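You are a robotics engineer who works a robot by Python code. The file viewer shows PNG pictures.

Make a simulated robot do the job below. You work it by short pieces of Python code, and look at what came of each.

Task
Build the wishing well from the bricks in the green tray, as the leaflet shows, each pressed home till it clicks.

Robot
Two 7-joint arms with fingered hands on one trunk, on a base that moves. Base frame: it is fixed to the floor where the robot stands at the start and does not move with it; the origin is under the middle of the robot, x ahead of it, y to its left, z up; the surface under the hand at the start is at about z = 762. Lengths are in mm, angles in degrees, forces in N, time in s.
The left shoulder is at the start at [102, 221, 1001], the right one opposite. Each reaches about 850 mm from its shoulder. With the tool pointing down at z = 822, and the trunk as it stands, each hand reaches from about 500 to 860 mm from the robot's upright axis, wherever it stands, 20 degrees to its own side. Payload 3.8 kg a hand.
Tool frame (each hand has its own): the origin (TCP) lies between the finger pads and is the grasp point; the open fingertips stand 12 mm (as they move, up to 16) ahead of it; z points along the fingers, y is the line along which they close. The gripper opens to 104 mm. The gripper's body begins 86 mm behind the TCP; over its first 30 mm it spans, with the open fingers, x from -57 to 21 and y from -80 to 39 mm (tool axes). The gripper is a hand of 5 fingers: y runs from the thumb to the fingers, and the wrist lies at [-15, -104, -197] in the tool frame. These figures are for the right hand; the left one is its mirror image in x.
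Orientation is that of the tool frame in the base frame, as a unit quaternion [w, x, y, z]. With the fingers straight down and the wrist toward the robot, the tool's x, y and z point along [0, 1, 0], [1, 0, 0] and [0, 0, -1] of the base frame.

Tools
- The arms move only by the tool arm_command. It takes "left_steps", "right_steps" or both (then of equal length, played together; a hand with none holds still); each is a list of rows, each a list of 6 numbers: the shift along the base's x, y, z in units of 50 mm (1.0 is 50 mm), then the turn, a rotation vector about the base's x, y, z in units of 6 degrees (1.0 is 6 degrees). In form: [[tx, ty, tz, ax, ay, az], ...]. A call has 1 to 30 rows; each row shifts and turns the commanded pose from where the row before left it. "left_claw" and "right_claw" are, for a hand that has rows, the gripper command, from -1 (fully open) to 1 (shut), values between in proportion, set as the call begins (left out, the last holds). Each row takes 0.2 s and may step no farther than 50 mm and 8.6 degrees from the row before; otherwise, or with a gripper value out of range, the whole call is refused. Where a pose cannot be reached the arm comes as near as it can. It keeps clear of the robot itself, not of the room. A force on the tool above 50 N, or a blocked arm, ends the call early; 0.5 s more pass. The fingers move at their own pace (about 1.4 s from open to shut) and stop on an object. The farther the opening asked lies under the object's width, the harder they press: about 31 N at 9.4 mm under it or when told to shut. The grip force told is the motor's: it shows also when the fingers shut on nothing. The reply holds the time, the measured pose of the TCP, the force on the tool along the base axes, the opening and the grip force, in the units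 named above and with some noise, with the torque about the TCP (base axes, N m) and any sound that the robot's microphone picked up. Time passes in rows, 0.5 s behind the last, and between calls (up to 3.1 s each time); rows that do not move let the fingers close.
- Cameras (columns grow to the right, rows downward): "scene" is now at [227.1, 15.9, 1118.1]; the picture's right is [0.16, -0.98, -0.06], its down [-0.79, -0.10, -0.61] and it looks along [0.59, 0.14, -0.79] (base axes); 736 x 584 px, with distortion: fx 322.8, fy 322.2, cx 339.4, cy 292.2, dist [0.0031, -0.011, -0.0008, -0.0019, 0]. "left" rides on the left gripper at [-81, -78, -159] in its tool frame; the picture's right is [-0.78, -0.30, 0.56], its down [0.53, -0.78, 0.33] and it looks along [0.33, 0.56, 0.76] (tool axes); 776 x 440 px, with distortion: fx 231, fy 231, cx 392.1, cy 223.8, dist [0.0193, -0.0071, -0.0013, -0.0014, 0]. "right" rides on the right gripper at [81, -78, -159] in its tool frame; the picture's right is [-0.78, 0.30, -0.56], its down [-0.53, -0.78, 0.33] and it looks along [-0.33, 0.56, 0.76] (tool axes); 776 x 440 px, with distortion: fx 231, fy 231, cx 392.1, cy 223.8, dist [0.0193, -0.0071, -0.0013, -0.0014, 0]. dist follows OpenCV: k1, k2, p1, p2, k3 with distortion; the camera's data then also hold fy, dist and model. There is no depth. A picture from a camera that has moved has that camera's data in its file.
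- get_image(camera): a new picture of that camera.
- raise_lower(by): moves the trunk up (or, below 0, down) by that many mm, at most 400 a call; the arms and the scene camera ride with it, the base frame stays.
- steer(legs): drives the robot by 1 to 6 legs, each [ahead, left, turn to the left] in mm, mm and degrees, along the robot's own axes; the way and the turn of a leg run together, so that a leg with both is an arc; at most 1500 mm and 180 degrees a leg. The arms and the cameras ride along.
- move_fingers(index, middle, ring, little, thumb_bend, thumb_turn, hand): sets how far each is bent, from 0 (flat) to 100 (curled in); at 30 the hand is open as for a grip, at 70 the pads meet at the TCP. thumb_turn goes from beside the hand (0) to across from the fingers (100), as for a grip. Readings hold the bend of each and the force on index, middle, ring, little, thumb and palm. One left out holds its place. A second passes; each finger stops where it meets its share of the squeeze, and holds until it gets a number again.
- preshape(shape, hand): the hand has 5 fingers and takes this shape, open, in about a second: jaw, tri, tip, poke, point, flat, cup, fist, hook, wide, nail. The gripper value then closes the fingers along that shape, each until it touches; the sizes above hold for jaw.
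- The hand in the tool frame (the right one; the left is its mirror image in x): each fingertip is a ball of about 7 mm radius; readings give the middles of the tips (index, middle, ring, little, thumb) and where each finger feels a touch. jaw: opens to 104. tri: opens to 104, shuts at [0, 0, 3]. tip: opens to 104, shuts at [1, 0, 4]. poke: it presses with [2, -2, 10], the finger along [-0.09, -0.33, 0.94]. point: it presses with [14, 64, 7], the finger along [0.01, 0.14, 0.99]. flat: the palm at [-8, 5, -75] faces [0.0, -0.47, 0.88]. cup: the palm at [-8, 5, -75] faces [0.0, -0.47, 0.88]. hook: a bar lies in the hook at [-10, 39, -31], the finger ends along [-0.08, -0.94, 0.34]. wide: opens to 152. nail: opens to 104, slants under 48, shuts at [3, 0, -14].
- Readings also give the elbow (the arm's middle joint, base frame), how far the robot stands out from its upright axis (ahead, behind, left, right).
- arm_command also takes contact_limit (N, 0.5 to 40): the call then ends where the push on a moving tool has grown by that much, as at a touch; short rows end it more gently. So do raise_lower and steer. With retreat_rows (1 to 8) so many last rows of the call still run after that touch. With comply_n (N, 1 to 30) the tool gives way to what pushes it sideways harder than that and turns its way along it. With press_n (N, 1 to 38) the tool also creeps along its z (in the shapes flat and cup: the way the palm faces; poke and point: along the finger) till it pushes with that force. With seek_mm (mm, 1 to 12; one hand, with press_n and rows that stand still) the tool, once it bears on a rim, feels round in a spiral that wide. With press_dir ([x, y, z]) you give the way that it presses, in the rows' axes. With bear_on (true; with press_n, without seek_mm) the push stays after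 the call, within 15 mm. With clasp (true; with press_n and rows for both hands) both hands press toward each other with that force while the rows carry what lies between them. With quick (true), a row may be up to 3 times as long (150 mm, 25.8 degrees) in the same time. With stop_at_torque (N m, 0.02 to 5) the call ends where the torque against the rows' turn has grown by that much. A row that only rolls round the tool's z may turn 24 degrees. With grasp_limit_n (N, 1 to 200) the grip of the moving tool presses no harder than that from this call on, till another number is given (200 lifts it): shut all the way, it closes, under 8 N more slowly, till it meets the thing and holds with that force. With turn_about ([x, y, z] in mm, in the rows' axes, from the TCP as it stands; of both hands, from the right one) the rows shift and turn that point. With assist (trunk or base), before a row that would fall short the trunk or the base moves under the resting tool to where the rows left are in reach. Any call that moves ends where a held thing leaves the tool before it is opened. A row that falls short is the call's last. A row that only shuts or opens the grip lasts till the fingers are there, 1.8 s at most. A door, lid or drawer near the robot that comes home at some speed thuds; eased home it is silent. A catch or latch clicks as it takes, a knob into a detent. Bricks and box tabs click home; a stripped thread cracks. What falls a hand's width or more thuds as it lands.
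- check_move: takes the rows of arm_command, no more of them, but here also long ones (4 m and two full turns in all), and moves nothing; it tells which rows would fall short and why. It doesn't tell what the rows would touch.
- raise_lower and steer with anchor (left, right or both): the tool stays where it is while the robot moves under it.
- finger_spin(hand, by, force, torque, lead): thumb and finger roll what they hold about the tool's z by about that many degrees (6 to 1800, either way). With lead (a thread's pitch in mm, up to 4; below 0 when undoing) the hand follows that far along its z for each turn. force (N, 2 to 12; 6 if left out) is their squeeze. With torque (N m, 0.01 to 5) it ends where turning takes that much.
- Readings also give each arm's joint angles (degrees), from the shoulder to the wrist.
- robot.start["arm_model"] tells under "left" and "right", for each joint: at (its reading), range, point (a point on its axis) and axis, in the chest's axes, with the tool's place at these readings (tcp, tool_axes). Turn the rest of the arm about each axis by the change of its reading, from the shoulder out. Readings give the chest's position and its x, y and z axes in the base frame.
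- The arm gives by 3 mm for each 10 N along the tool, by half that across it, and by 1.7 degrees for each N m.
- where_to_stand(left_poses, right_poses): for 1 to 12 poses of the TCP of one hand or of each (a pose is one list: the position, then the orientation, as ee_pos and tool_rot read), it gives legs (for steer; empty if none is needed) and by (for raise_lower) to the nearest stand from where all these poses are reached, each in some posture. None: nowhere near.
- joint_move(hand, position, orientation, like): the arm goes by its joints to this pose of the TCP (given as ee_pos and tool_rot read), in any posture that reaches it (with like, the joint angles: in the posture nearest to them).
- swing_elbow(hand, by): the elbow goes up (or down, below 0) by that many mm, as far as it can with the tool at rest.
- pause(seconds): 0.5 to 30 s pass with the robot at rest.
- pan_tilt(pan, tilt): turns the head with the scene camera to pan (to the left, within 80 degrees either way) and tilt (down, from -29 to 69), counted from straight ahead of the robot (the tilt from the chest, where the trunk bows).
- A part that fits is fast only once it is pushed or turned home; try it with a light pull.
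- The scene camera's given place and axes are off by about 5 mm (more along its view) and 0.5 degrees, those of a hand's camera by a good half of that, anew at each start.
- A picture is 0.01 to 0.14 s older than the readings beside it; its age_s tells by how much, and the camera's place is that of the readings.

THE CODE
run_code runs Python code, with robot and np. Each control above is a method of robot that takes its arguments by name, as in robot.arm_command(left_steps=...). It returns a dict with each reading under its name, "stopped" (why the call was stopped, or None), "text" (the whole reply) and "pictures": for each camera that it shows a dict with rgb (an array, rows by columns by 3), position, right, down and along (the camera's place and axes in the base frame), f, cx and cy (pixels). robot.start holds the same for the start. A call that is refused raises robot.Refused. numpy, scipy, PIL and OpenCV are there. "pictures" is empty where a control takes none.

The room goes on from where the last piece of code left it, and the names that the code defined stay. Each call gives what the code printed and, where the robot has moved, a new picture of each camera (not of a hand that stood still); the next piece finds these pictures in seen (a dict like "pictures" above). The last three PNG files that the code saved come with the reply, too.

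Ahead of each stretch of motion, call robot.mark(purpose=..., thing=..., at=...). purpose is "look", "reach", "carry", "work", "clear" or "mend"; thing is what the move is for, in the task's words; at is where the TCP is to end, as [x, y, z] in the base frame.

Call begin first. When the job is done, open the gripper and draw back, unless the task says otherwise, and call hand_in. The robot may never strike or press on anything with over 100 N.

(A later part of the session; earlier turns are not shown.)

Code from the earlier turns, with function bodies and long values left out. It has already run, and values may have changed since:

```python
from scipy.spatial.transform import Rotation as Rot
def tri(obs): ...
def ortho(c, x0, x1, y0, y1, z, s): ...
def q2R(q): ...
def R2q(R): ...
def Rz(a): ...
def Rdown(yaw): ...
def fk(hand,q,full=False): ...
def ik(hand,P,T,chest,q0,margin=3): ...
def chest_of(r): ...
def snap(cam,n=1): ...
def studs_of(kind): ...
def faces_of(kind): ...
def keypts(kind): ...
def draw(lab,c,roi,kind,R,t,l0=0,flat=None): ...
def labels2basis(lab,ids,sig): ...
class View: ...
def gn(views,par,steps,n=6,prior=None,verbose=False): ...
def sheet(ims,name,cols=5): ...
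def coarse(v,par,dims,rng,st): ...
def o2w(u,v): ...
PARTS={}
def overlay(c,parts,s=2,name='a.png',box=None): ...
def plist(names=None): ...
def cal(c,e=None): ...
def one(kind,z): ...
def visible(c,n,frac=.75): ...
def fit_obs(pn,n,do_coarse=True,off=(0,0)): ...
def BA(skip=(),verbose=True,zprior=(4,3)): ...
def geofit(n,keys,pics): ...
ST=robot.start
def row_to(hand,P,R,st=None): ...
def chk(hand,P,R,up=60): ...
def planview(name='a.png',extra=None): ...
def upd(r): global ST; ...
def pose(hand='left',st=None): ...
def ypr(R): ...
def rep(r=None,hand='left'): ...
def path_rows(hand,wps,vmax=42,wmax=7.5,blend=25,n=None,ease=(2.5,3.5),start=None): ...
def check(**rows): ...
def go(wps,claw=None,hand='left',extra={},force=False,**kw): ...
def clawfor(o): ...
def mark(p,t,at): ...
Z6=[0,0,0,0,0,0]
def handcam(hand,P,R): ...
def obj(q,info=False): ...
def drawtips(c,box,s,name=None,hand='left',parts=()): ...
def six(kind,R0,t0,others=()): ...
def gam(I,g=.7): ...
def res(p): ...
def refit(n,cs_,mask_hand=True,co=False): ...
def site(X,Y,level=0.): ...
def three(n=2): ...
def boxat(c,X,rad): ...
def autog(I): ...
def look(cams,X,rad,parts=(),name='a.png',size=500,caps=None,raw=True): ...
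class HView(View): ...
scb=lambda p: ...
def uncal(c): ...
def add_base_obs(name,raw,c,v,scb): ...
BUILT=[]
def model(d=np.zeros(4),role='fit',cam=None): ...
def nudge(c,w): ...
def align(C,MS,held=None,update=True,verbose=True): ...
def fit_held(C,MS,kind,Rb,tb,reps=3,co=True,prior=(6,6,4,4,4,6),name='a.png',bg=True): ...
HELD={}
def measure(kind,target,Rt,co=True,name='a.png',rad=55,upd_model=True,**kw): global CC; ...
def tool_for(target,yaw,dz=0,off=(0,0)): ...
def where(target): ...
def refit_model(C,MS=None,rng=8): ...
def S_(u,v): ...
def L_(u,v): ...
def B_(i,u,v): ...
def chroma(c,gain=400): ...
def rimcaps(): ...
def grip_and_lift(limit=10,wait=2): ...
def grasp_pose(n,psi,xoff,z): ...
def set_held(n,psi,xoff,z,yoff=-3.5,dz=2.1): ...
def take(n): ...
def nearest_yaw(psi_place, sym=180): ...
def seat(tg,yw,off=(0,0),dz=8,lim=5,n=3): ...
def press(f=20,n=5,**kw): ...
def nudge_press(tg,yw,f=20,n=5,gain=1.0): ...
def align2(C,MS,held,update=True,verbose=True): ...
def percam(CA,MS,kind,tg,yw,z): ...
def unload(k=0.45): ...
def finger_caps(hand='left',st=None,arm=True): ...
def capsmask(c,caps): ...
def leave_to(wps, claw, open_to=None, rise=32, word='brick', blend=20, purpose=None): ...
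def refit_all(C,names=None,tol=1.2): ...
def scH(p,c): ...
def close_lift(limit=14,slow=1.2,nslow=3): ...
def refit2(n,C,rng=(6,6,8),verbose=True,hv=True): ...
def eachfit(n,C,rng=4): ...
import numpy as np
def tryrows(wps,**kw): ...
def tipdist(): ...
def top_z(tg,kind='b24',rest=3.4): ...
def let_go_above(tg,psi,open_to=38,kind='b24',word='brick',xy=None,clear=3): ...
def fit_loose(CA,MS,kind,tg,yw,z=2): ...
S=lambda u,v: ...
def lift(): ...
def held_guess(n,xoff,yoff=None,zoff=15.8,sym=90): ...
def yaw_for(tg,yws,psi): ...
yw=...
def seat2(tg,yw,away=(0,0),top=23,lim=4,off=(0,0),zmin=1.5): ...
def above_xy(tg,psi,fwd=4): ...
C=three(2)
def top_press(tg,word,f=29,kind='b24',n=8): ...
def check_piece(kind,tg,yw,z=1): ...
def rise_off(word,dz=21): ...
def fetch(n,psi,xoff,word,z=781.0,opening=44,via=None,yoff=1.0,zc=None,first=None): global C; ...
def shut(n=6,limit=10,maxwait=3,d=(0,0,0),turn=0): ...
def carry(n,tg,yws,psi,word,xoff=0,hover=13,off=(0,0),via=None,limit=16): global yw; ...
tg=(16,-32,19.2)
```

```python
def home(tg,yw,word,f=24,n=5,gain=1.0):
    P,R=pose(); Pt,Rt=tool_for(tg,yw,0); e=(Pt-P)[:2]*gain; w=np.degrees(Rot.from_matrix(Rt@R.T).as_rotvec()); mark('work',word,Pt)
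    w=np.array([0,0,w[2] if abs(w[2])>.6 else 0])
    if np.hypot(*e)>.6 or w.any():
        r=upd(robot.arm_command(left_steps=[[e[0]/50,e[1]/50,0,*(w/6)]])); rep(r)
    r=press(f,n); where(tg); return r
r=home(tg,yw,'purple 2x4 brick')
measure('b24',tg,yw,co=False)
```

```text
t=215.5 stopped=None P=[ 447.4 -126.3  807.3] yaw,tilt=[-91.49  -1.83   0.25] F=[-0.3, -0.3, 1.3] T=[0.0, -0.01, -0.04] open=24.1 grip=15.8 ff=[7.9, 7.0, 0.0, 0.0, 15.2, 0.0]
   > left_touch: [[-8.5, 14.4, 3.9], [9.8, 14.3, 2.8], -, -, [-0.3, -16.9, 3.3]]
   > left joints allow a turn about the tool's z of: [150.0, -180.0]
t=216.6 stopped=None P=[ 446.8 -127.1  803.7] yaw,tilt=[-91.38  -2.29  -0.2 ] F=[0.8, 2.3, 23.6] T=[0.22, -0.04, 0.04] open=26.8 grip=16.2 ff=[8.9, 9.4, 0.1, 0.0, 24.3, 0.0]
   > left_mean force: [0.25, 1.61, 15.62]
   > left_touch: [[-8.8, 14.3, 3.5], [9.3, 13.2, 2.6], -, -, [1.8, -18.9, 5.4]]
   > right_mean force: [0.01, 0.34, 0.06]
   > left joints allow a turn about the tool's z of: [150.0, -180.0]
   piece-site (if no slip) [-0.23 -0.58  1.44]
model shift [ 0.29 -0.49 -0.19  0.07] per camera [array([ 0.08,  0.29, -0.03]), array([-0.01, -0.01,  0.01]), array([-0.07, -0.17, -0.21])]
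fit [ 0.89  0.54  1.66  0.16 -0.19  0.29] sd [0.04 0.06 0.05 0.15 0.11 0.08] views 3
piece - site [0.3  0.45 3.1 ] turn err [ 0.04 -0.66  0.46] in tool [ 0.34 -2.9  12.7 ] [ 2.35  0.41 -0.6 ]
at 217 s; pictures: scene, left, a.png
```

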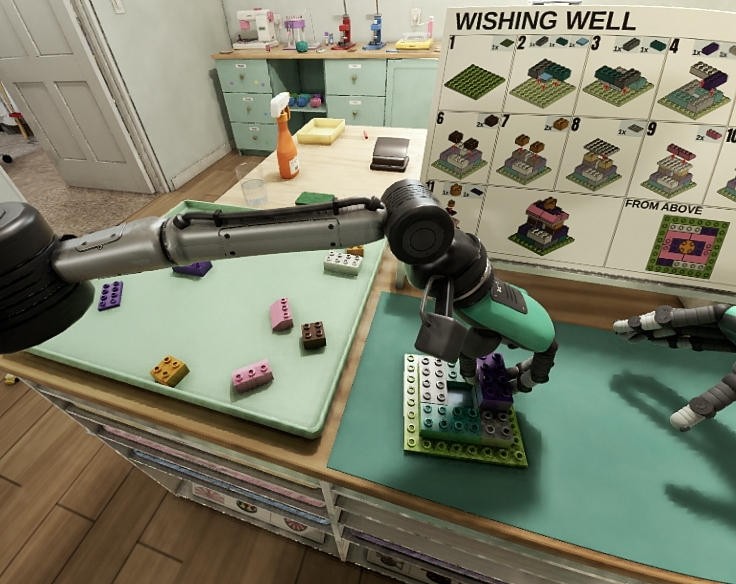

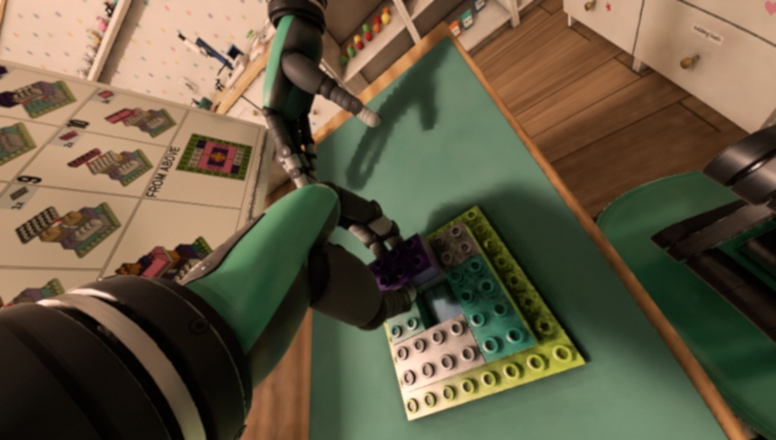

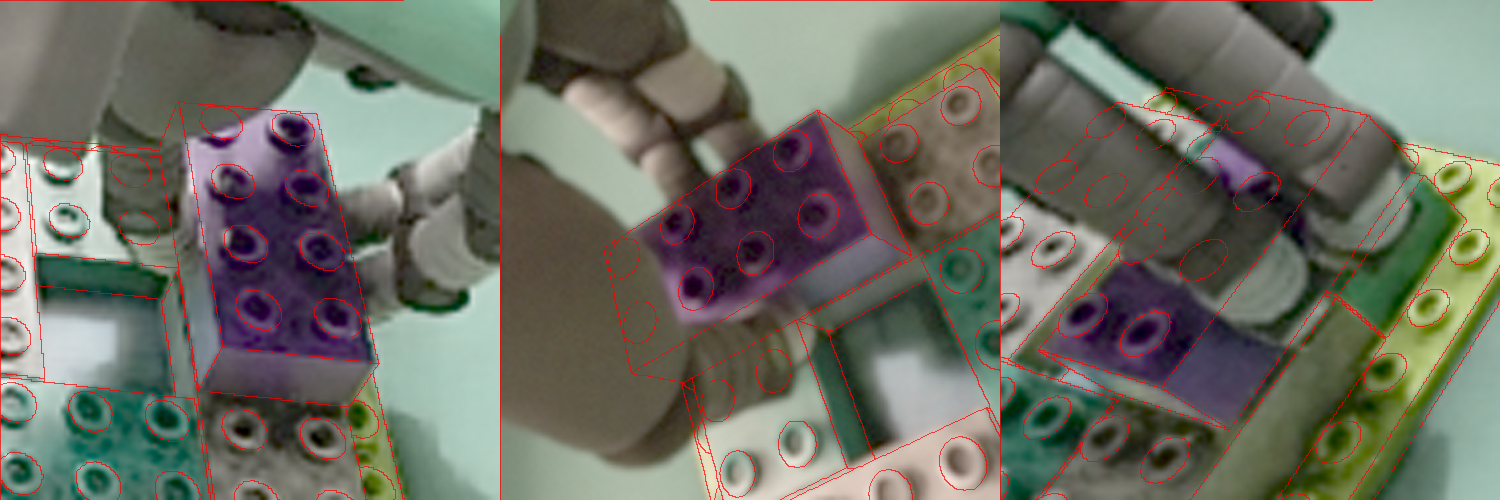

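```python
def regrip_higher(tg,yw,word,up=4.5,open_to=35,limit=20,shift=(0,0)):
    P,R=pose(); mark('mend',word,P+[0,0,up]); F=max(0,ST['left_ft_force'][2]); dz=F*.40
    if dz>1: r=upd(robot.arm_command(left_steps=[[0,0,dz/100,0,0,0]]*2)); rep(r)
    r=upd(robot.arm_command(left_steps=[[0,0,.021,0,0,0],[0,0,.021,0,0,0],[shift[0]/50,shift[1]/50,(up-2.1)/50,0,0,0]],left_claw=clawfor(open_to))); rep(r)
    r=upd(robot.arm_command(left_steps=[Z6]*5,left_claw=1,grasp_limit_n=limit)); rep(r); print(tipdist())
regrip_higher(tg,yw,'purple 2x4 brick')
check_piece('b24',tg,yw,3.3); print(pose()[0]-site(*tg))
```

```text
t=217.3 stopped=None P=[ 446.5 -125.8  804.7] yaw,tilt=[-91.49  -1.95   0.03] F=[0.0, 1.8, 6.9] T=[0.08, -0.03, 0.0] open=26.3 grip=16.5 ff=[8.0, 8.0, 0.0, 0.0, 17.8, 0.1]
   > left_touch: [[-8.8, 14.0, 4.0], [8.5, 13.7, 2.7], -, -, [0.1, -16.4, 3.6]]
   > left joints allow a turn about the tool's z of: [150.0, -180.0]
t=218.4 stopped=None P=[ 446.3 -125.6  806.1] yaw,tilt=[-91.49  -1.83   0.14] F=[0.0, 0.7, 0.1] T=[-0.01, 0.02, -0.01] open=33.8 grip=0.1 ff=[0.0, 0.0, 0.0, 0.0, 0.0, 0.0]
   > left joints allow a turn about the tool's z of: [150.0, -180.0]
t=219.9 stopped=None P=[ 446.3 -125.7  805.7] yaw,tilt=[-91.49  -1.95   0.14] F=[0.3, -0.1, -0.4] T=[0.0, 0.02, -0.03] open=25.8 grip=20.0 ff=[9.3, 9.7, 0.0, 0.0, 19.0, 0.0]
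   > left_mean force: [0.18, 0.16, 0.03]
   > left_touch: [[-8.5, 15.4, 3.0], [9.2, 15.3, 4.3], -, -, [0.8, -16.2, 2.7]]
   > right_mean force: [-0.17, -0.17, 0.04]
   > left joints allow a turn about the tool's z of: [150.0, -180.0]
40.150000000000006
fit [ 0.3   0.9  -0.64  0.6  -0.48  0.51] sd [0.05 0.07 0.06 0.16 0.12 0.08] views 3
piece - site [0.28 0.91 2.66] turn [ 0.6  -0.48  0.51]
[-0.73 -0.46 17.9 ]
at 220 s; pictures: scene, a.png
```

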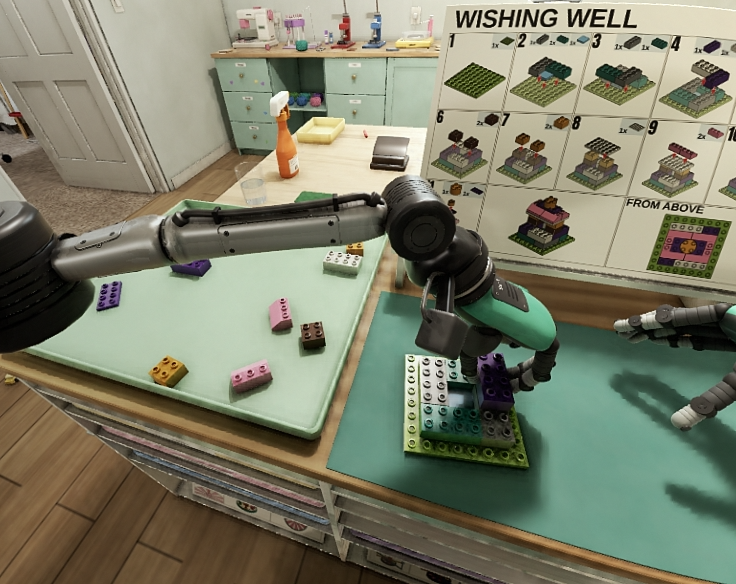

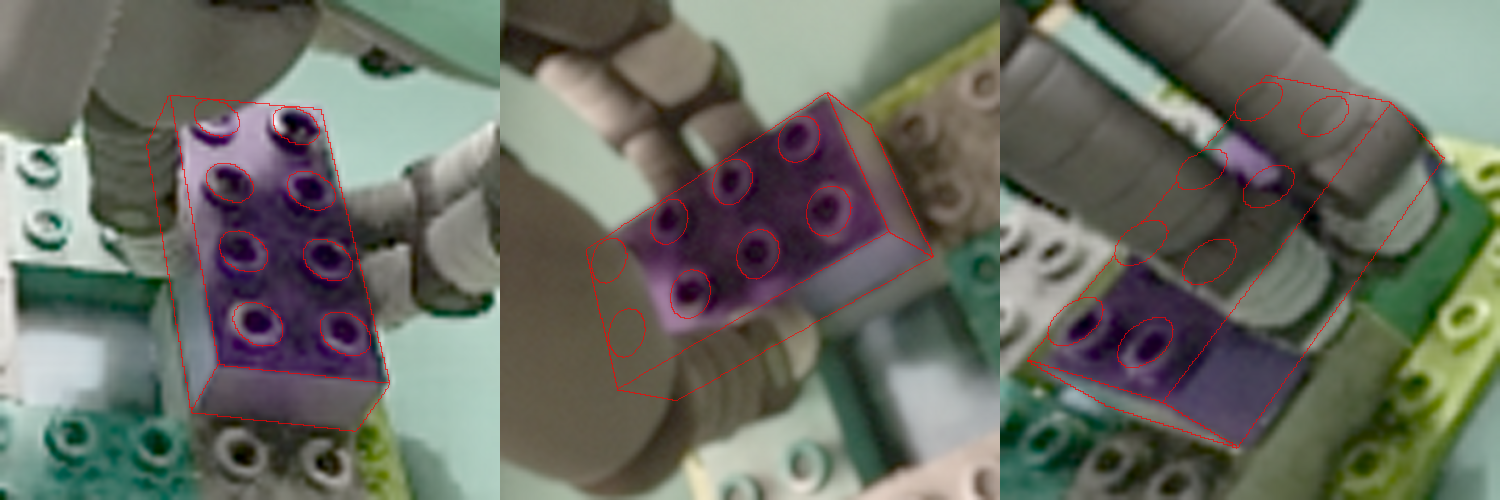

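```python
regrip_higher(tg,yw,'purple 2x4 brick',up=3.8,shift=(-1.5,0))
print(pose()[0]-site(*tg))
mark('work','purple 2x4 brick',pose()[0]-[0,0,3.2])
r=press(25,n=5)
check_piece('b24',tg,yw,1)
```

```text
t=221.0 stopped=None P=[ 444.7 -126.7  809.7] yaw,tilt=[-91.49  -1.83   0.14] F=[0.7, -0.3, 0.5] T=[0.0, 0.04, 0.04] open=33.7 grip=0.1 ff=[0.0, 0.1, 0.0, 0.1, 0.0, 0.0]
   > left joints allow a turn about the tool's z of: [150.0, -180.0]
t=222.9 stopped=None P=[ 445.2 -126.9  809.6] yaw,tilt=[-91.49  -1.95   0.14] F=[-0.6, 0.3, 0.4] T=[-0.01, 0.03, 0.03] open=23.9 grip=19.8 ff=[9.5, 9.9, 0.0, 0.0, 19.4, 0.1]
   > left_mean force: [0.11, -0.19, 0.04]
   > left_touch: [[-8.5, 15.4, 3.4], [8.8, 15.1, 4.4], -, -, [0.2, -17.2, 2.8]]
   > right_mean force: [0.22, -0.06, 0.11]
   > left joints allow a turn about the tool's z of: [150.0, -180.0]
40.1
[-1.83 -1.66 21.8 ]
t=224.0 stopped=None P=[ 444.7 -127.   806.2] yaw,tilt=[-91.38  -2.3   -0.32] F=[-0.1, 0.8, 22.5] T=[0.08, -0.06, 0.01] open=26.0 grip=20.0 ff=[10.6, 12.1, 0.0, 0.0, 22.9, 0.0]
   > left_mean force: [-0.01, 1.53, 14.25]
   > left_touch: [[-7.8, 14.0, 4.5], [8.9, 13.9, 2.7], -, -, [-0.2, -16.7, 3.2]]
   > right_mean force: [-0.25, 0.45, 0.34]
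   > left joints allow a turn about the tool's z of: [150.0, -180.0]
fit [ 0.11  1.2   1.08  0.56 -2.71  0.64] sd [0.04 0.07 0.06 0.17 0.12 0.08] views 3
piece - site [0.09 1.2  2.08] turn [ 0.56 -2.71  0.64]
at 224 s; pictures: scene, a.png
```

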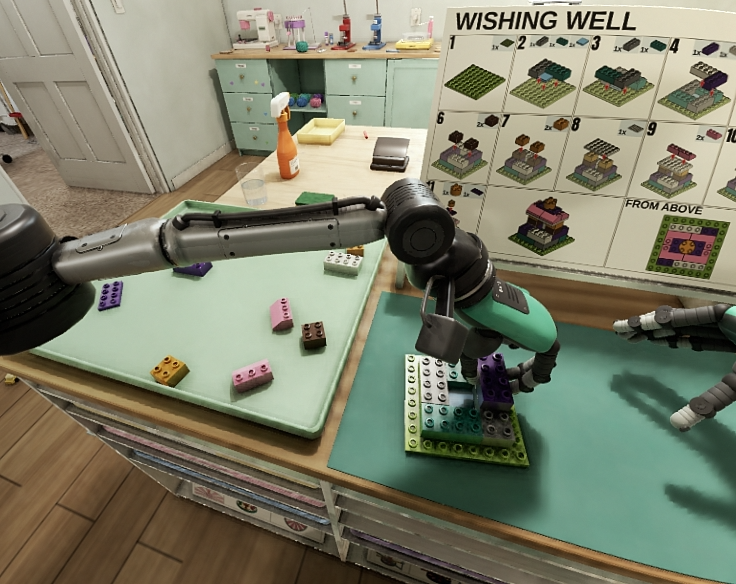

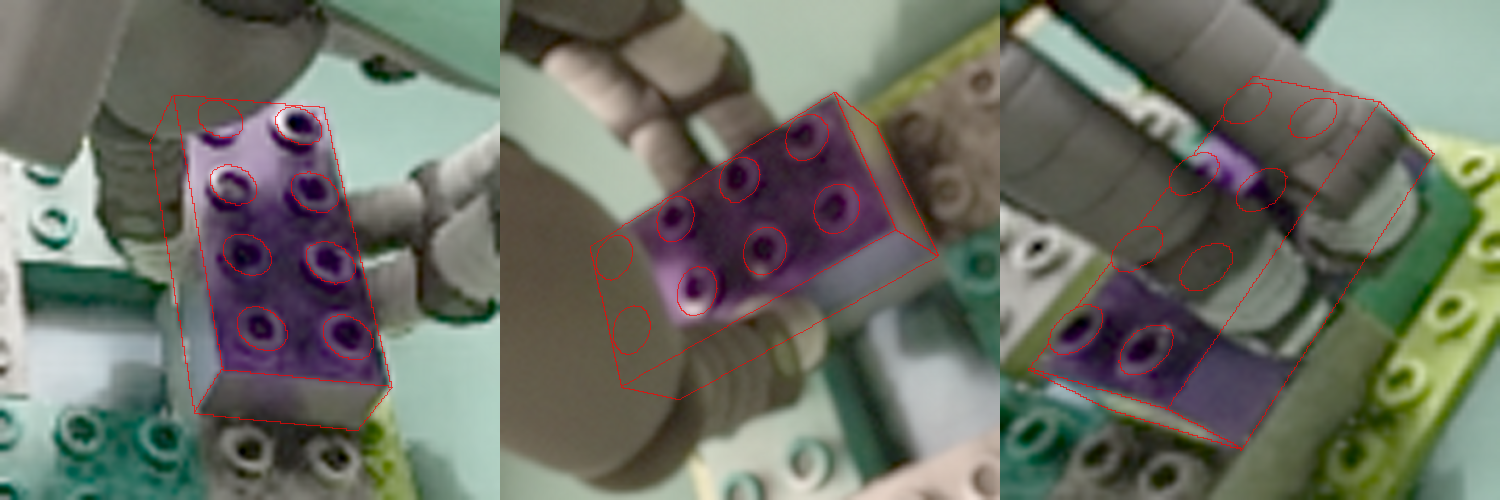

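```python
r=upd(robot.arm_command(left_steps=[[0,-.016,0,0,.08,-.08]]+[Z6]*4,press_n=32,press_dir=[0,0,-1])); rep(r)
check_piece('b24',tg,yw,1)
```

```text
t=225.2 stopped=None P=[ 445.5 -126.5  802.2] yaw,tilt=[-91.6   -2.52   0.26] F=[1.1, 3.5, 31.2] T=[0.22, 0.0, 0.06] open=27.0 grip=20.5 ff=[10.1, 12.0, 0.1, 0.1, 32.0, 0.0]
   > left_mean force: [0.32, 4.07, 29.02]
   > left_touch: [[-8.1, 14.0, 3.1], [9.1, 14.8, 3.1], -, -, [1.2, -18.9, 3.5]]
   > right_mean force: [-0.04, -0.11, -0.01]
   > left joints allow a turn about the tool's z of: [150.0, -180.0]
   > heard: click
fit [ 0.2   1.26 -0.7   2.06 -0.31  0.56] sd [0.04 0.08 0.06 0.18 0.12 0.09] views 3
piece - site [0.19 1.26 0.3 ] turn [ 2.06 -0.31  0.56]
at 225 s; pictures: scene, left, a.png
```

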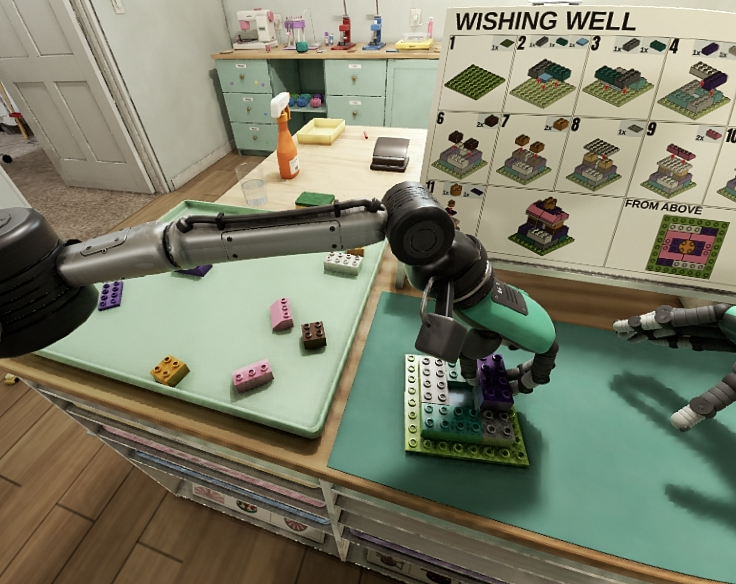

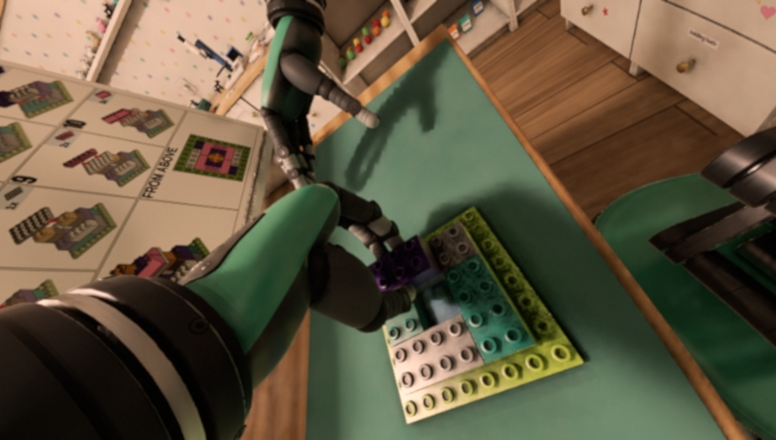

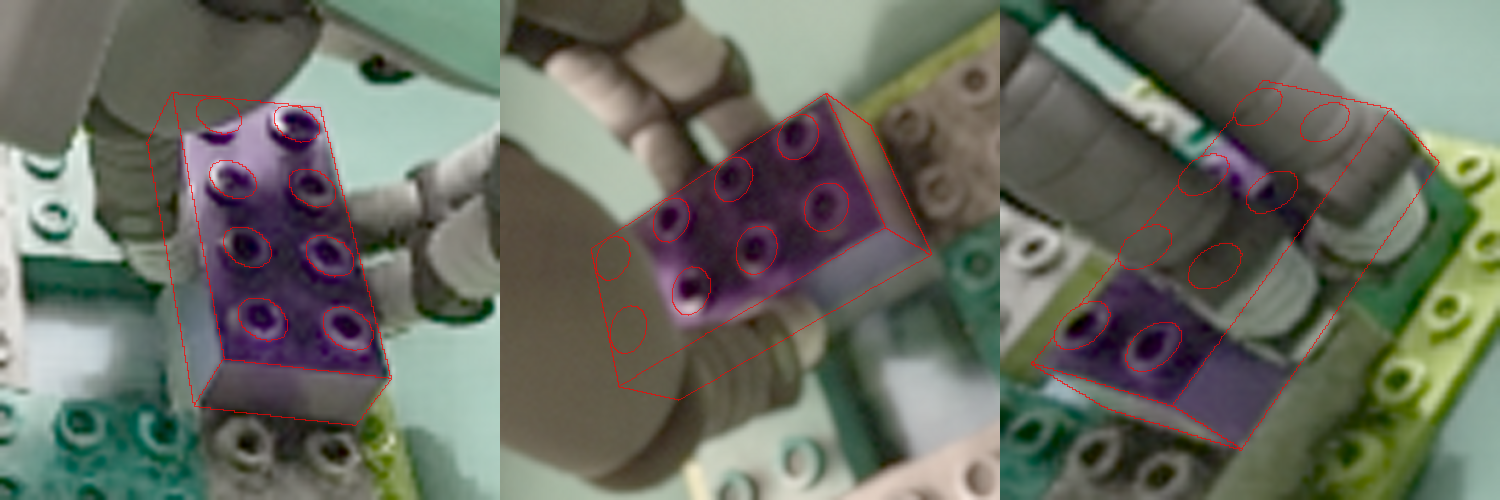

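```python
BUILT.append(('E','b24',16,-32,19.2,0)); take('purple1')
def release(word,open_to=38,rise=26,k=.47):
    P,R=pose(); mark('clear',word,P+[0,0,rise]); dz=max(0,ST['left_ft_force'][2])*k
    if dz>1: r=upd(robot.arm_command(left_steps=[[0,0,dz/100,0,0,0]]*2)); rep(r)
    rows=[[0,0,.021,0,0,0],[0,0,.03,0,0,0],[0,0,.12,0,0,0],[0,0,.2,0,0,0],[0,0,max(.05,(rise-18.5)/50),0,0,0]]
    r=upd(robot.arm_command(left_steps=rows,left_claw=clawfor(open_to))); rep(r)
release('purple 2x4 brick',40)
C=three(2)
for n in['white2','orange1']:
    E=eachfit(n,C[:1])
    if 'scene' in E: print(E['scene']-PARTS[n]['p'][[0,1,3]])
psi=PARTS['white2']['p'][3]-90
Pg,Rg=grasp_pose('white2',psi,3.5,797); Pe=Pg+Rg@[0,-4.5,0]
mark('reach','white 2x4 brick',np.r_[(Pe+Rg@[0,-16,0])[:2],782])
P,R=pose()
go([(P+[8,25,14],Rdown(-85)),(np.array([545,62,842.]),Rdown(-30)),(Pe+[-18,2,27],Rg),(Pe,Rg)],claw=clawfor(42),extra=dict(grasp_limit_n=200),blend=20); print(ST['left_fingertips'])
C=three(2); E=eachfit('white2',C)
look(C,PARTS['white2']['p'][:3]+[10,0,25],70,plist(['white2','orange1']),name='a.png',size=500,raw=False)
```

```text
t=225.9 stopped=None P=[ 444.2 -128.   803.4] yaw,tilt=[-91.83  -2.05   0.61] F=[-0.4, 2.0, 7.2] T=[0.02, 0.06, 0.03] open=25.9 grip=19.9 ff=[9.3, 10.3, 0.0, 0.0, 20.6, 0.0]
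   > left_touch: [[-7.6, 13.1, 2.9], [9.2, 14.3, 2.4], -, -, [0.2, -17.7, 3.8]]
   > left joints allow a turn about the tool's z of: [150.0, -180.0]
t=227.4 stopped=None P=[ 444.3 -127.3  827.3] yaw,tilt=[-91.83  -1.93   0.83] F=[-1.2, 0.2, -0.2] T=[0.01, 0.02, -0.03] open=40.9 grip=0.0 ff=[0.0, 0.1, 0.1, 0.0, 0.0, 0.0]
   > left joints allow a turn about the tool's z of: [150.0, -190.0]
white2 scene [677.32  78.17  78.33] in tool [ 227.07 -214.7    49.62]
[-0.8  -0.11 -0.37]
orange1 scene [723.8   61.64   7.01] in tool [ 274.05 -199.66   49.5 ]
[-0.73  0.27 -0.28]
t=230.9 stopped=None P=[675.5  77.2 797.4] yaw,tilt=[-11.61   0.     0.  ] F=[0.4, 0.0, 0.0] T=[0.0, -0.01, -0.04] open=42.5 grip=0.1 ff=[0.0, 0.0, 0.1, 0.1, 0.1, 0.0]
   > left joints allow a turn about the tool's z of: [90.0, -100.0]
[[-8.5, 27.3, 3.7], [8.9, 28.0, 4.3], [25.7, -7.1, -55.3], [36.6, -8.5, -62.7], [-0.3, -28.6, 2.9]]
white2 scene [680.37  76.24  83.46] in tool [ 0.04  4.97 30.08]
white2 left [675.76  77.05  80.85] in tool [-0.09  0.28 30.08]
white2 right [679.35  77.    78.02] in tool [ 0.58  3.81 30.08]
at 231 s; pictures: scene, left, a.png
```

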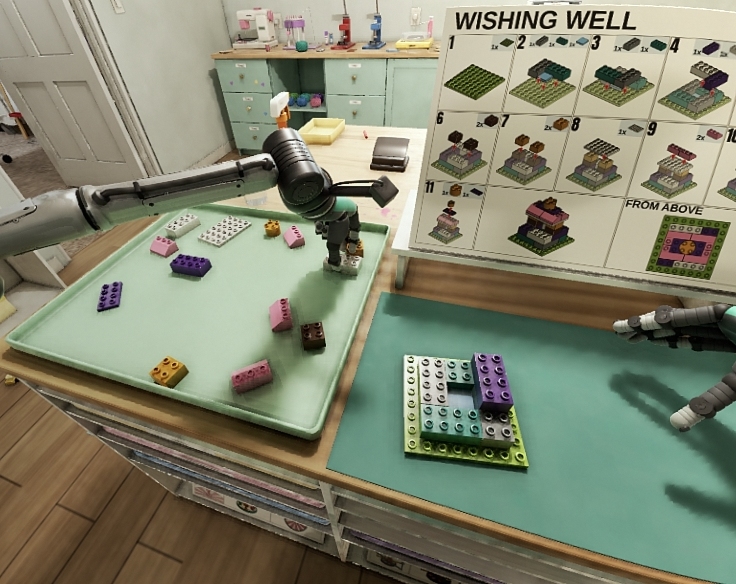

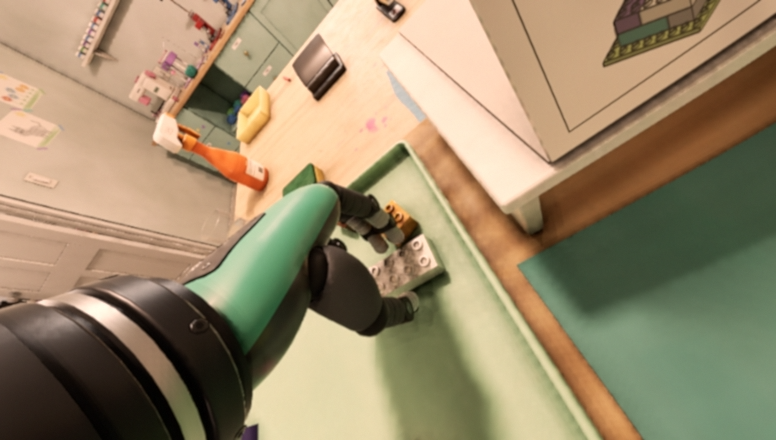

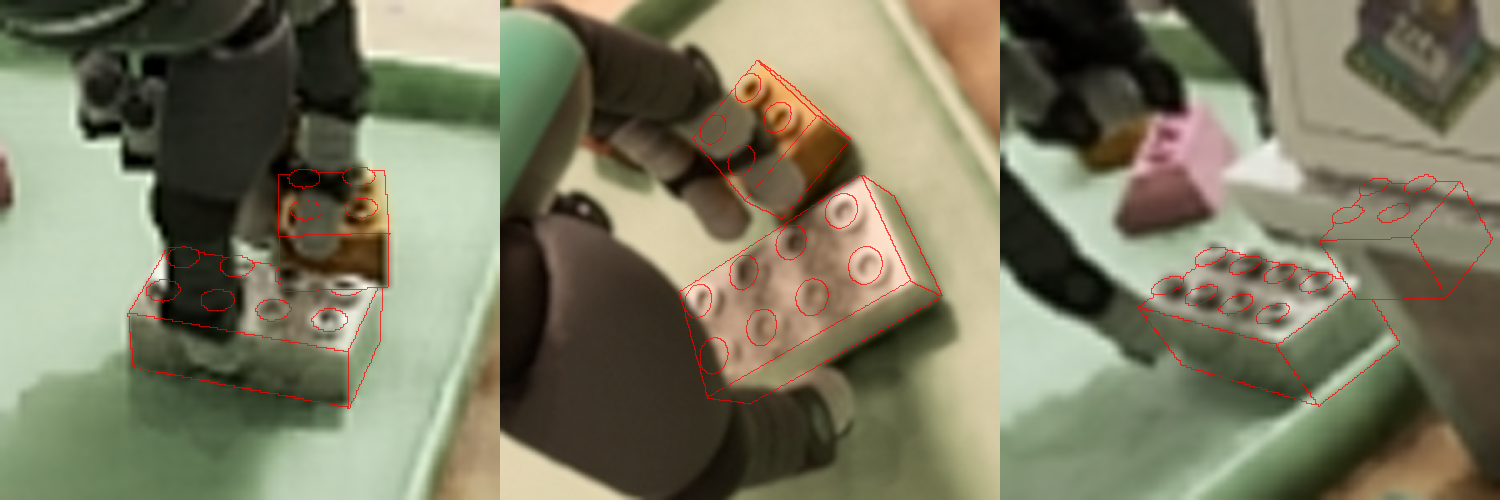

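```python
P,R=pose()
go([(P+R@[-2,-3.0,4],R),(P+R@[-2,-21,16.5],R)],n=6,blend=3,ease=(1.2,1.5)); print(ST['left_fingertips'])
PARTS['white2']['p'][:2]+=(R@[0,-17,0])[:2]
C=three(2); E=eachfit('white2',C,rng=4)
look(C,PARTS['white2']['p'][:3]+[10,0,15],70,plist(['white2','orange1']),name='a.png',size=500,raw=False)
```

```text
t=232.3 stopped=None P=[652.9  77.4 779.6] yaw,tilt=[-11.61   0.     0.  ] F=[0.9, -0.2, -0.9] T=[-0.01, 0.01, -0.03] open=42.3 grip=0.0 ff=[0.1, 0.0, 0.0, 0.0, 0.0, 0.0]
   > left joints allow a turn about the tool's z of: [110.0, -120.0]
[[-8.5, 27.3, 3.7], [8.9, 28.0, 4.3], [25.7, -7.1, -55.3], [36.6, -8.5, -62.7], [-0.3, -28.6, 2.9]]
white2 scene [658.37  80.42  81.27] in tool [ 4.06  4.75 12.28]
white2 left [669.27  86.39  74.28] in tool [12.1  14.22 12.28]
white2 right [659.54  79.83  81.28] in tool [ 3.72  6.02 12.28]
at 232 s; pictures: scene, left, a.png
```

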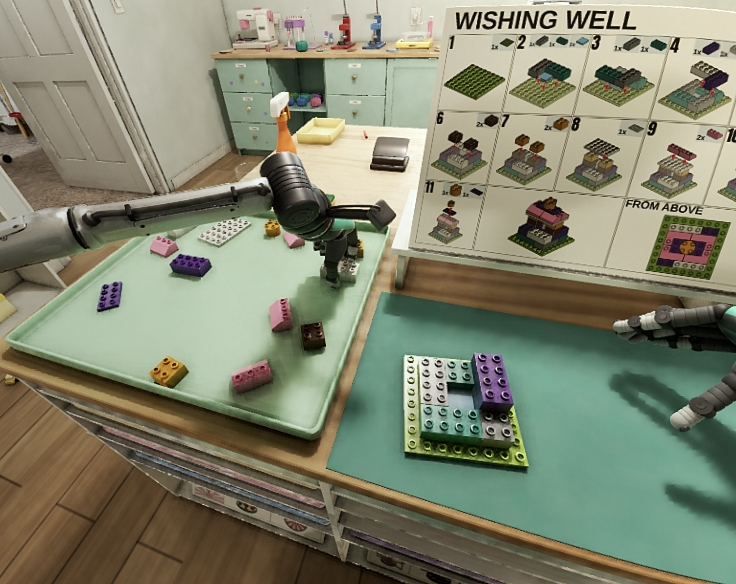

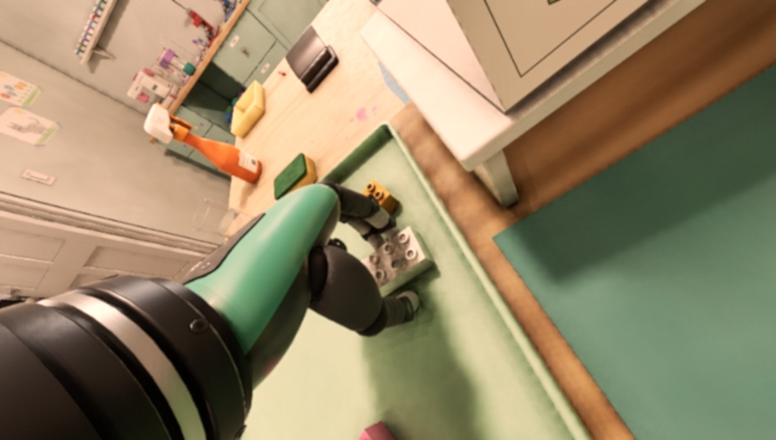

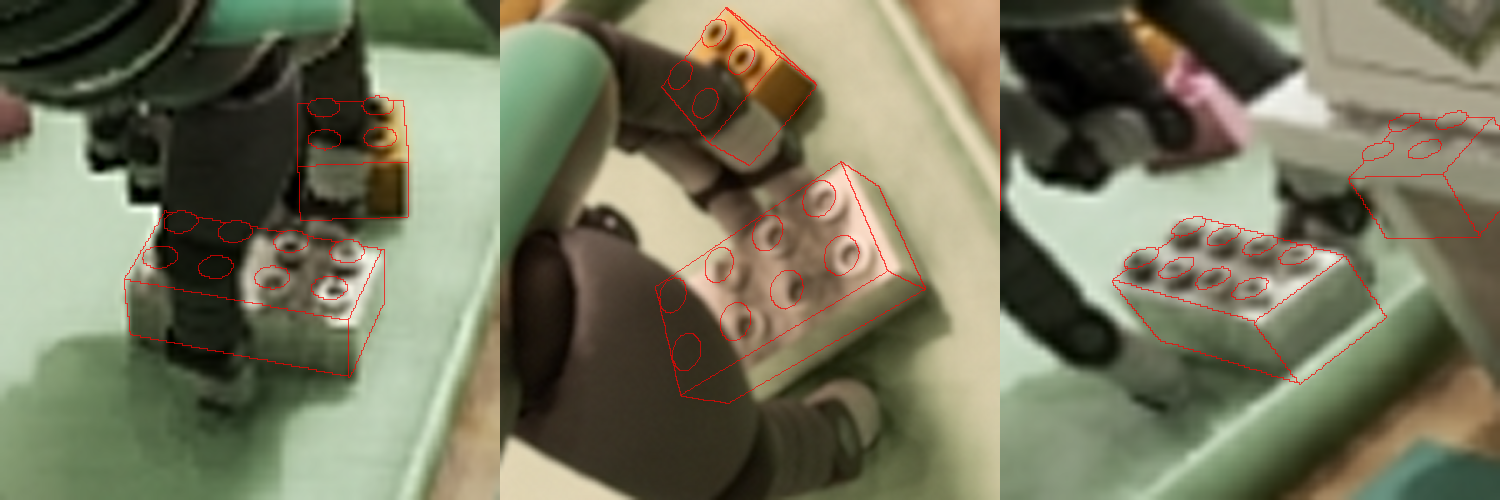

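```python
def carry(n,tg,yws,psi,word,xoff=0,hover=13,off=(0,0),via=None,limit=16,zoff=None,meas=True):
    global yw
    zoff=zoff or pose()[0][2]-767.3+.5
    held_guess(n,xoff,zoff=zoff); yw=yaw_for(tg,yws,psi); mark('carry',word,tool_for(tg,yw,3)[0])
    if not lift(): print('NOT HELD'); return False
    held_guess(n,xoff,zoff=zoff); via=via or []
    Ph,Rh=tool_for(tg,yw,hover,off); P,R=pose(); zc=max(Ph[2]+20,P[2]+22)
    def un(a,b): d=np.array(b[:2])-np.array(a[:2]); return d/np.linalg.norm(d)
    u0=un(P,via[0][0] if via else Ph); u=un(via[-1][0] if via else P,Ph)
    go([(np.r_[P[:2]+u0*35,min(zc,P[2]+30)],R)]+via+[(np.r_[Ph[:2]-u*75,zc+4],Rh),(np.r_[Ph[:2]-u*4,Ph[2]+16],Rh),(Ph,Rh)],claw=1,extra=dict(grasp_limit_n=limit),blend=14)
    if meas: measure(HELD['kind'],tg,yw)
    return True
PARTS['white2']['p'][[0,1,3]]=[658.8,80.2,81.3]
tg=(32,16,19.2); P,R=pose(); d=R@[0.3,5.0,0]+[0,0,3.4]
if shut(d=d,turn=2.9,n=7): carry('white2',tg,(90,-90),0,'white 2x4 brick',xoff=3.5,off=(0,4.5),via=[(np.array([555,68,842.]),Rdown(-6))],limit=20)
```

```text
t=234.2 stopped=None P=[658.   77.9 782.3] yaw,tilt=[-8.6   0.07 -0.09] F=[0.5, 0.0, 0.1] T=[0.02, -0.01, 0.0] open=28.6 grip=10.0 ff=[4.8, 3.5, 0.1, 0.0, 8.3, 0.0]
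   > left_mean force: [0.01, -0.13, 0.28]
   > left_touch: [[-8.3, 14.5, 3.9], [8.5, 15.4, 3.2], -, -, [-0.4, -16.3, 3.9]]
   > right_mean force: [0.11, 0.17, 0.03]
   > left joints allow a turn about the tool's z of: [100.0, -110.0]
tipdist 42.650000000000006 [ 21.1  20.  -22.1]
t=235.2 stopped=None P=[657.5  76.8 809.8] yaw,tilt=[-8.6   0.07 -0.09] F=[0.1, 0.6, 0.3] T=[-0.01, 0.03, 0.0] open=28.6 grip=9.9 ff=[4.8, 3.5, 0.1, 0.0, 8.3, 0.0]
   > left_touch: [[-7.6, 15.1, 4.9], [8.6, 15.0, 3.0], -, -, [-0.1, -16.9, 3.0]]
   > left joints allow a turn about the tool's z of: [100.0, -110.0]
tipdist 42.650000000000006
t=237.7 stopped=None P=[464.5 -77.3 816.2] yaw,tilt=[-0.65  0.08  0.08] F=[-0.7, -0.1, 0.2] T=[-0.01, 0.0, -0.01] open=24.9 grip=19.9 ff=[9.5, 8.6, 0.0, 0.0, 18.1, 0.0]
   > left_touch: [[-8.8, 15.2, 4.2], [9.2, 15.6, 3.2], -, -, [-0.1, -17.0, 2.4]]
   > left joints allow a turn about the tool's z of: [240.0, -110.0]
model shift [-0.2   0.07  0.21  0.16] per camera [array([ 0.08,  0.16, -0.  ]), array([-0.17, -0.1 , -0.07]), array([ 0.35, -0.07,  0.  ])]
fit [ 0.94  0.24 -0.08  1.53  0.7  -0.53] sd [0.05 0.05 0.05 0.1  0.14 0.08] views 3
piece - site [ 0.34  4.04 12.83] turn err [ 1.62  0.78 -0.59] in tool [ 3.75 -0.54 15.58] [0.71 1.53 0.53]
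at 238 s; pictures: scene, left, a.png
```

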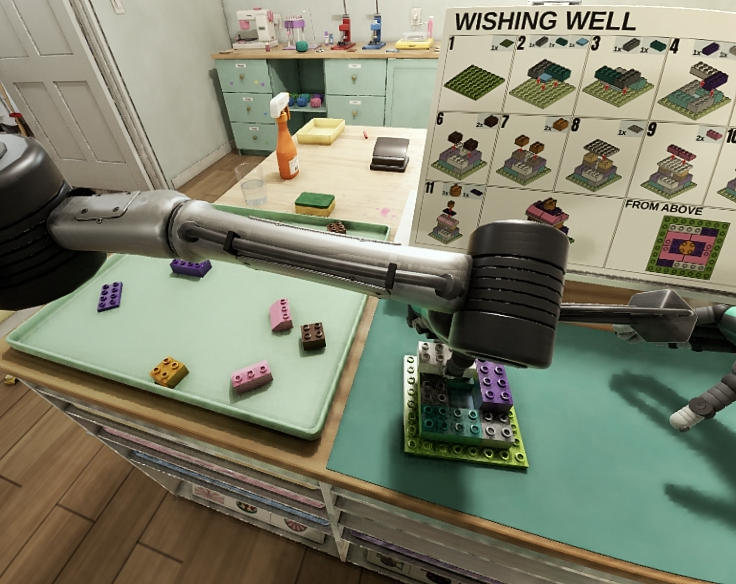

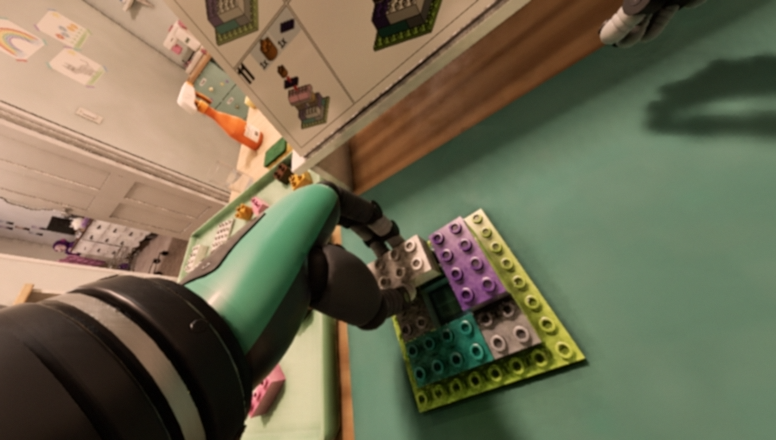

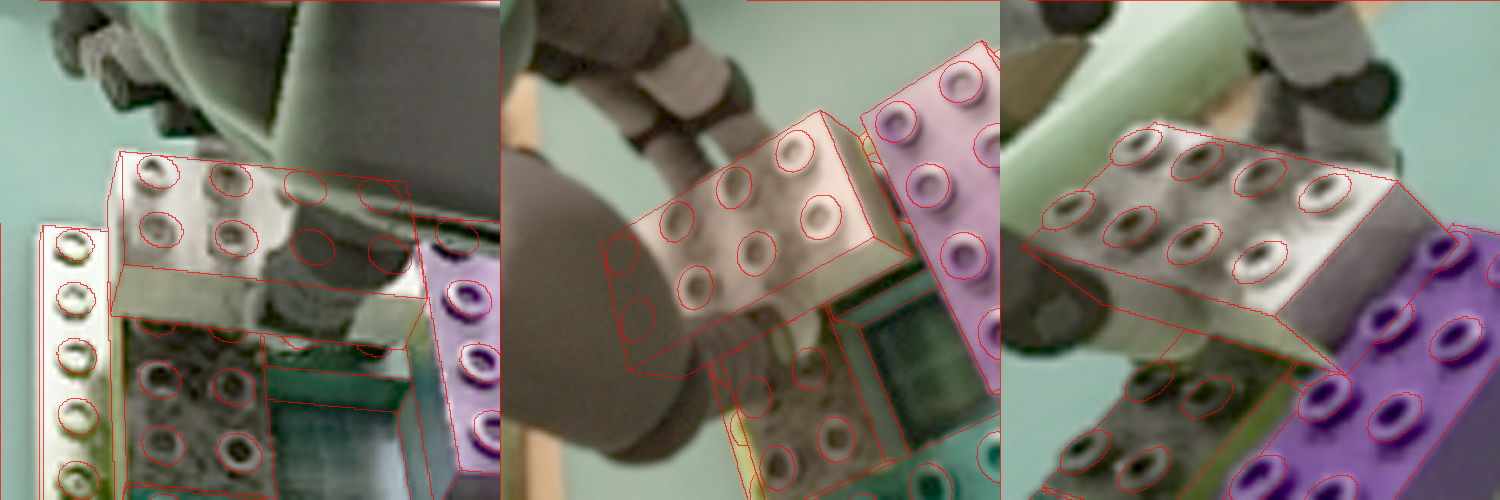

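```python
def seat3(tg,yw,off=(0,0),lim=4,zmin=1.0,mid=None,z1=7):
    W=([tool_for(tg,yw,mid[2],mid[:2])] if mid else [])+[tool_for(tg,yw,z1,off)]
    rows=path_rows('left',W,vmax=4.5,wmax=2,blend=1.5,ease=(1.0,1.0))+[[0,0,-2/50,0,0,0]]*int(np.ceil((z1-zmin)/2))
    r=upd(robot.arm_command(left_steps=rows,contact_limit=lim)); rep(r); where(tg); return r
seat3(tg,yw,off=(0,.2))
measure('b24',tg,yw,co=False)
```

```text
t=239.4 stopped=stopped in row 5 (left hand): the force on the tool changed by as much as was asked; the commanded pose now lies on the row's line, as far along as the tool got P=[465.3 -79.7 807.8] yaw,tilt=[-0.16 -1.62 -0.32] F=[-0.3, -0.4, 2.3] T=[0.04, 0.01, -0.01] open=24.9 grip=19.7 ff=[9.8, 9.1, 0.0, 0.1, 19.1, 0.0]
   > left_touch: [[-7.8, 14.9, 4.9], [8.6, 15.4, 2.8], -, -, [0.2, -16.8, 3.2]]
   > left joints allow a turn about the tool's z of: [240.0, -90.0]
   > stopped in row 5 (left hand): the force on the tool changed by as much as was asked; the commanded pose now lies on the row's line, as far along as the tool got
   piece-site (if no slip) [1.24 1.18 4.32]
model shift [ 0.1  -0.09  0.14  0.04] per camera [array([-0.07,  0.26, -0.11]), array([-0.07, -0.18, -0.07]), array([0.19, 0.05, 0.09])]
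fit [-0.33 -0.48  0.57  1.33 -0.42  0.31] sd [0.06 0.05 0.05 0.1  0.15 0.08] views 3
piece - site [0.83 0.76 4.89] turn err [ 1.24 -0.04  0.17] in tool [ 3.25 -0.86 15.02] [0.3  2.86 0.22]
at 239 s; pictures: scene, left, a.png
```

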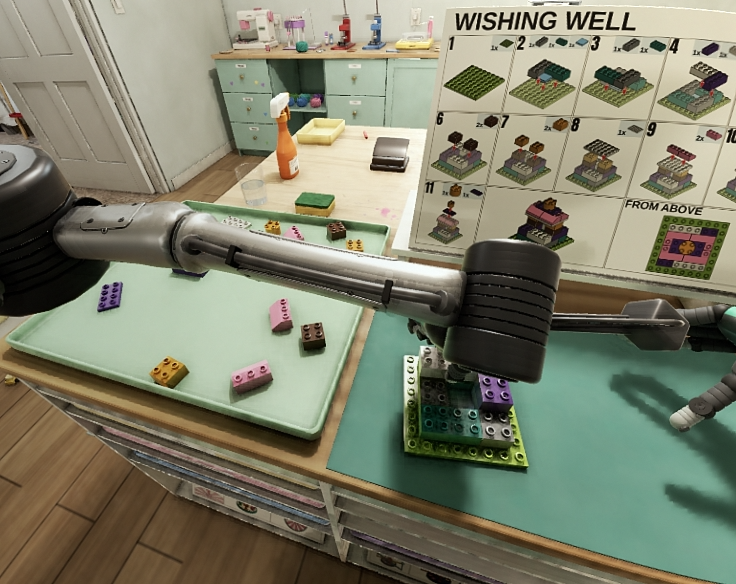

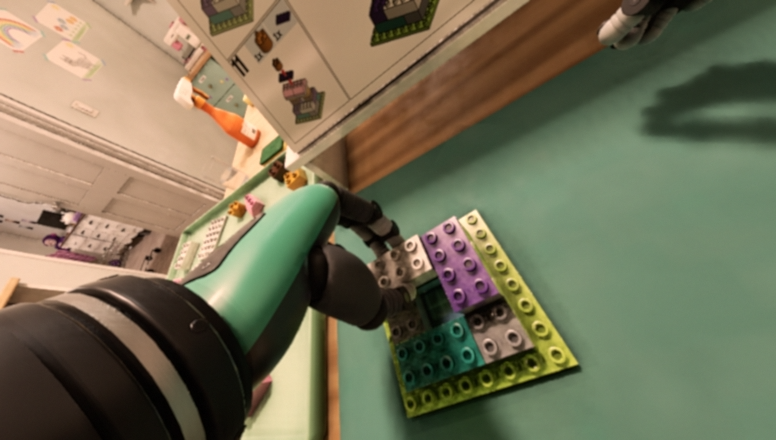

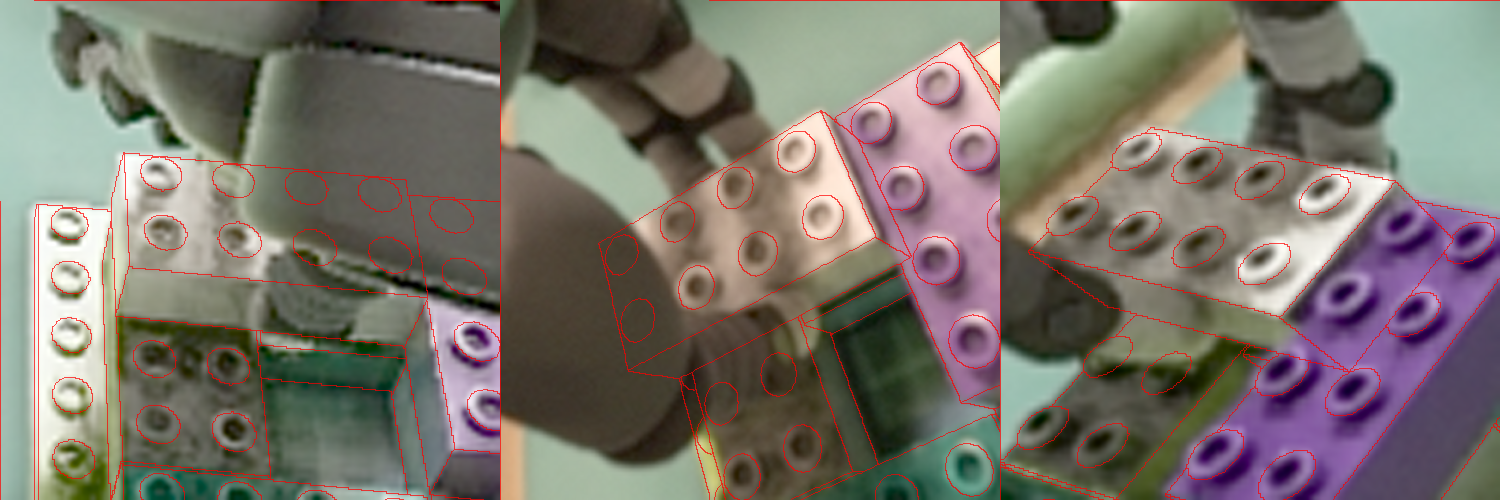

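```python
def home(tg,yw,word,f=32,n=6,gain=1.0,tilt=(0,0),bias=(0,0)):
    P,R=pose(); Pt,Rt=tool_for(tg,yw,0,bias); w=np.degrees(Rot.from_matrix(Rt@R.T).as_rotvec())+[tilt[0],tilt[1],0]; mark('work',word,Pt)
    w=np.where(np.abs(w)>.5,w,0); Rn=Rot.from_rotvec(np.radians(w)).as_matrix()@R
    by=PARTS['base']['p'][3]; e=(site(*tg)+Rz(by)@[bias[0],bias[1],0]-Rn@HELD['t']-P)[:2]*gain
    if np.hypot(*e)>.6 or w.any():
        r=upd(robot.arm_command(left_steps=[[e[0]/50,e[1]/50,0,*(w/6)]])); rep(r)
    r=press(f,n); where(tg); return r
r=home(tg,yw,'white 2x4 brick',tilt=(-.5,0))
measure('b24',tg,yw,co=False)
```

```text
t=239.9 stopped=None P=[465.2 -81.1 807.5] yaw,tilt=[-0.32 -3.08 -0.64] F=[-0.4, -0.7, 0.6] T=[0.01, 0.0, 0.05] open=24.9 grip=19.7 ff=[9.6, 9.0, 0.1, 0.0, 19.0, 0.0]
   > left_touch: [[-8.2, 15.2, 4.0], [8.5, 15.0, 3.0], -, -, [-0.1, -17.0, 3.1]]
   > left joints allow a turn about the tool's z of: [240.0, -90.0]
t=241.3 stopped=None P=[466.  -80.1 800.5] yaw,tilt=[-0.16 -3.57 -1.29] F=[-0.8, 0.5, 29.2] T=[-0.01, 0.05, 0.0] open=27.1 grip=20.3 ff=[10.7, 11.7, 0.1, 0.0, 23.7, 0.0]
   > left_mean force: [-0.81, 0.36, 18.83]
   > left_touch: [[-8.0, 14.3, 4.5], [9.4, 13.6, 1.8], -, -, [-0.1, -16.9, 2.2]]
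   > right_mean force: [-0.02, 0.08, 0.02]
   > left joints allow a turn about the tool's z of: [250.0, -90.0]
   > heard: click
   piece-site (if no slip) [ 1.8  -0.14 -2.51]
model shift [-0.01  0.57  0.39  0.14] per camera [array([-0.1 ,  0.05, -0.07]), array([-0.  , -0.12, -0.04]), array([0.19, 0.26, 0.32])]
fit [-1.57  0.79  2.89  1.01 -0.21 -0.32] sd [0.1  0.08 0.09 0.17 0.21 0.11] views 3
piece - site [ 0.27 -0.01  0.38] turn err [ 0.3  -1.22 -0.28] in tool [ 3.86 -2.36 12.05] [0.1  3.86 0.57]
at 241 s; pictures: scene, left, a.png
```

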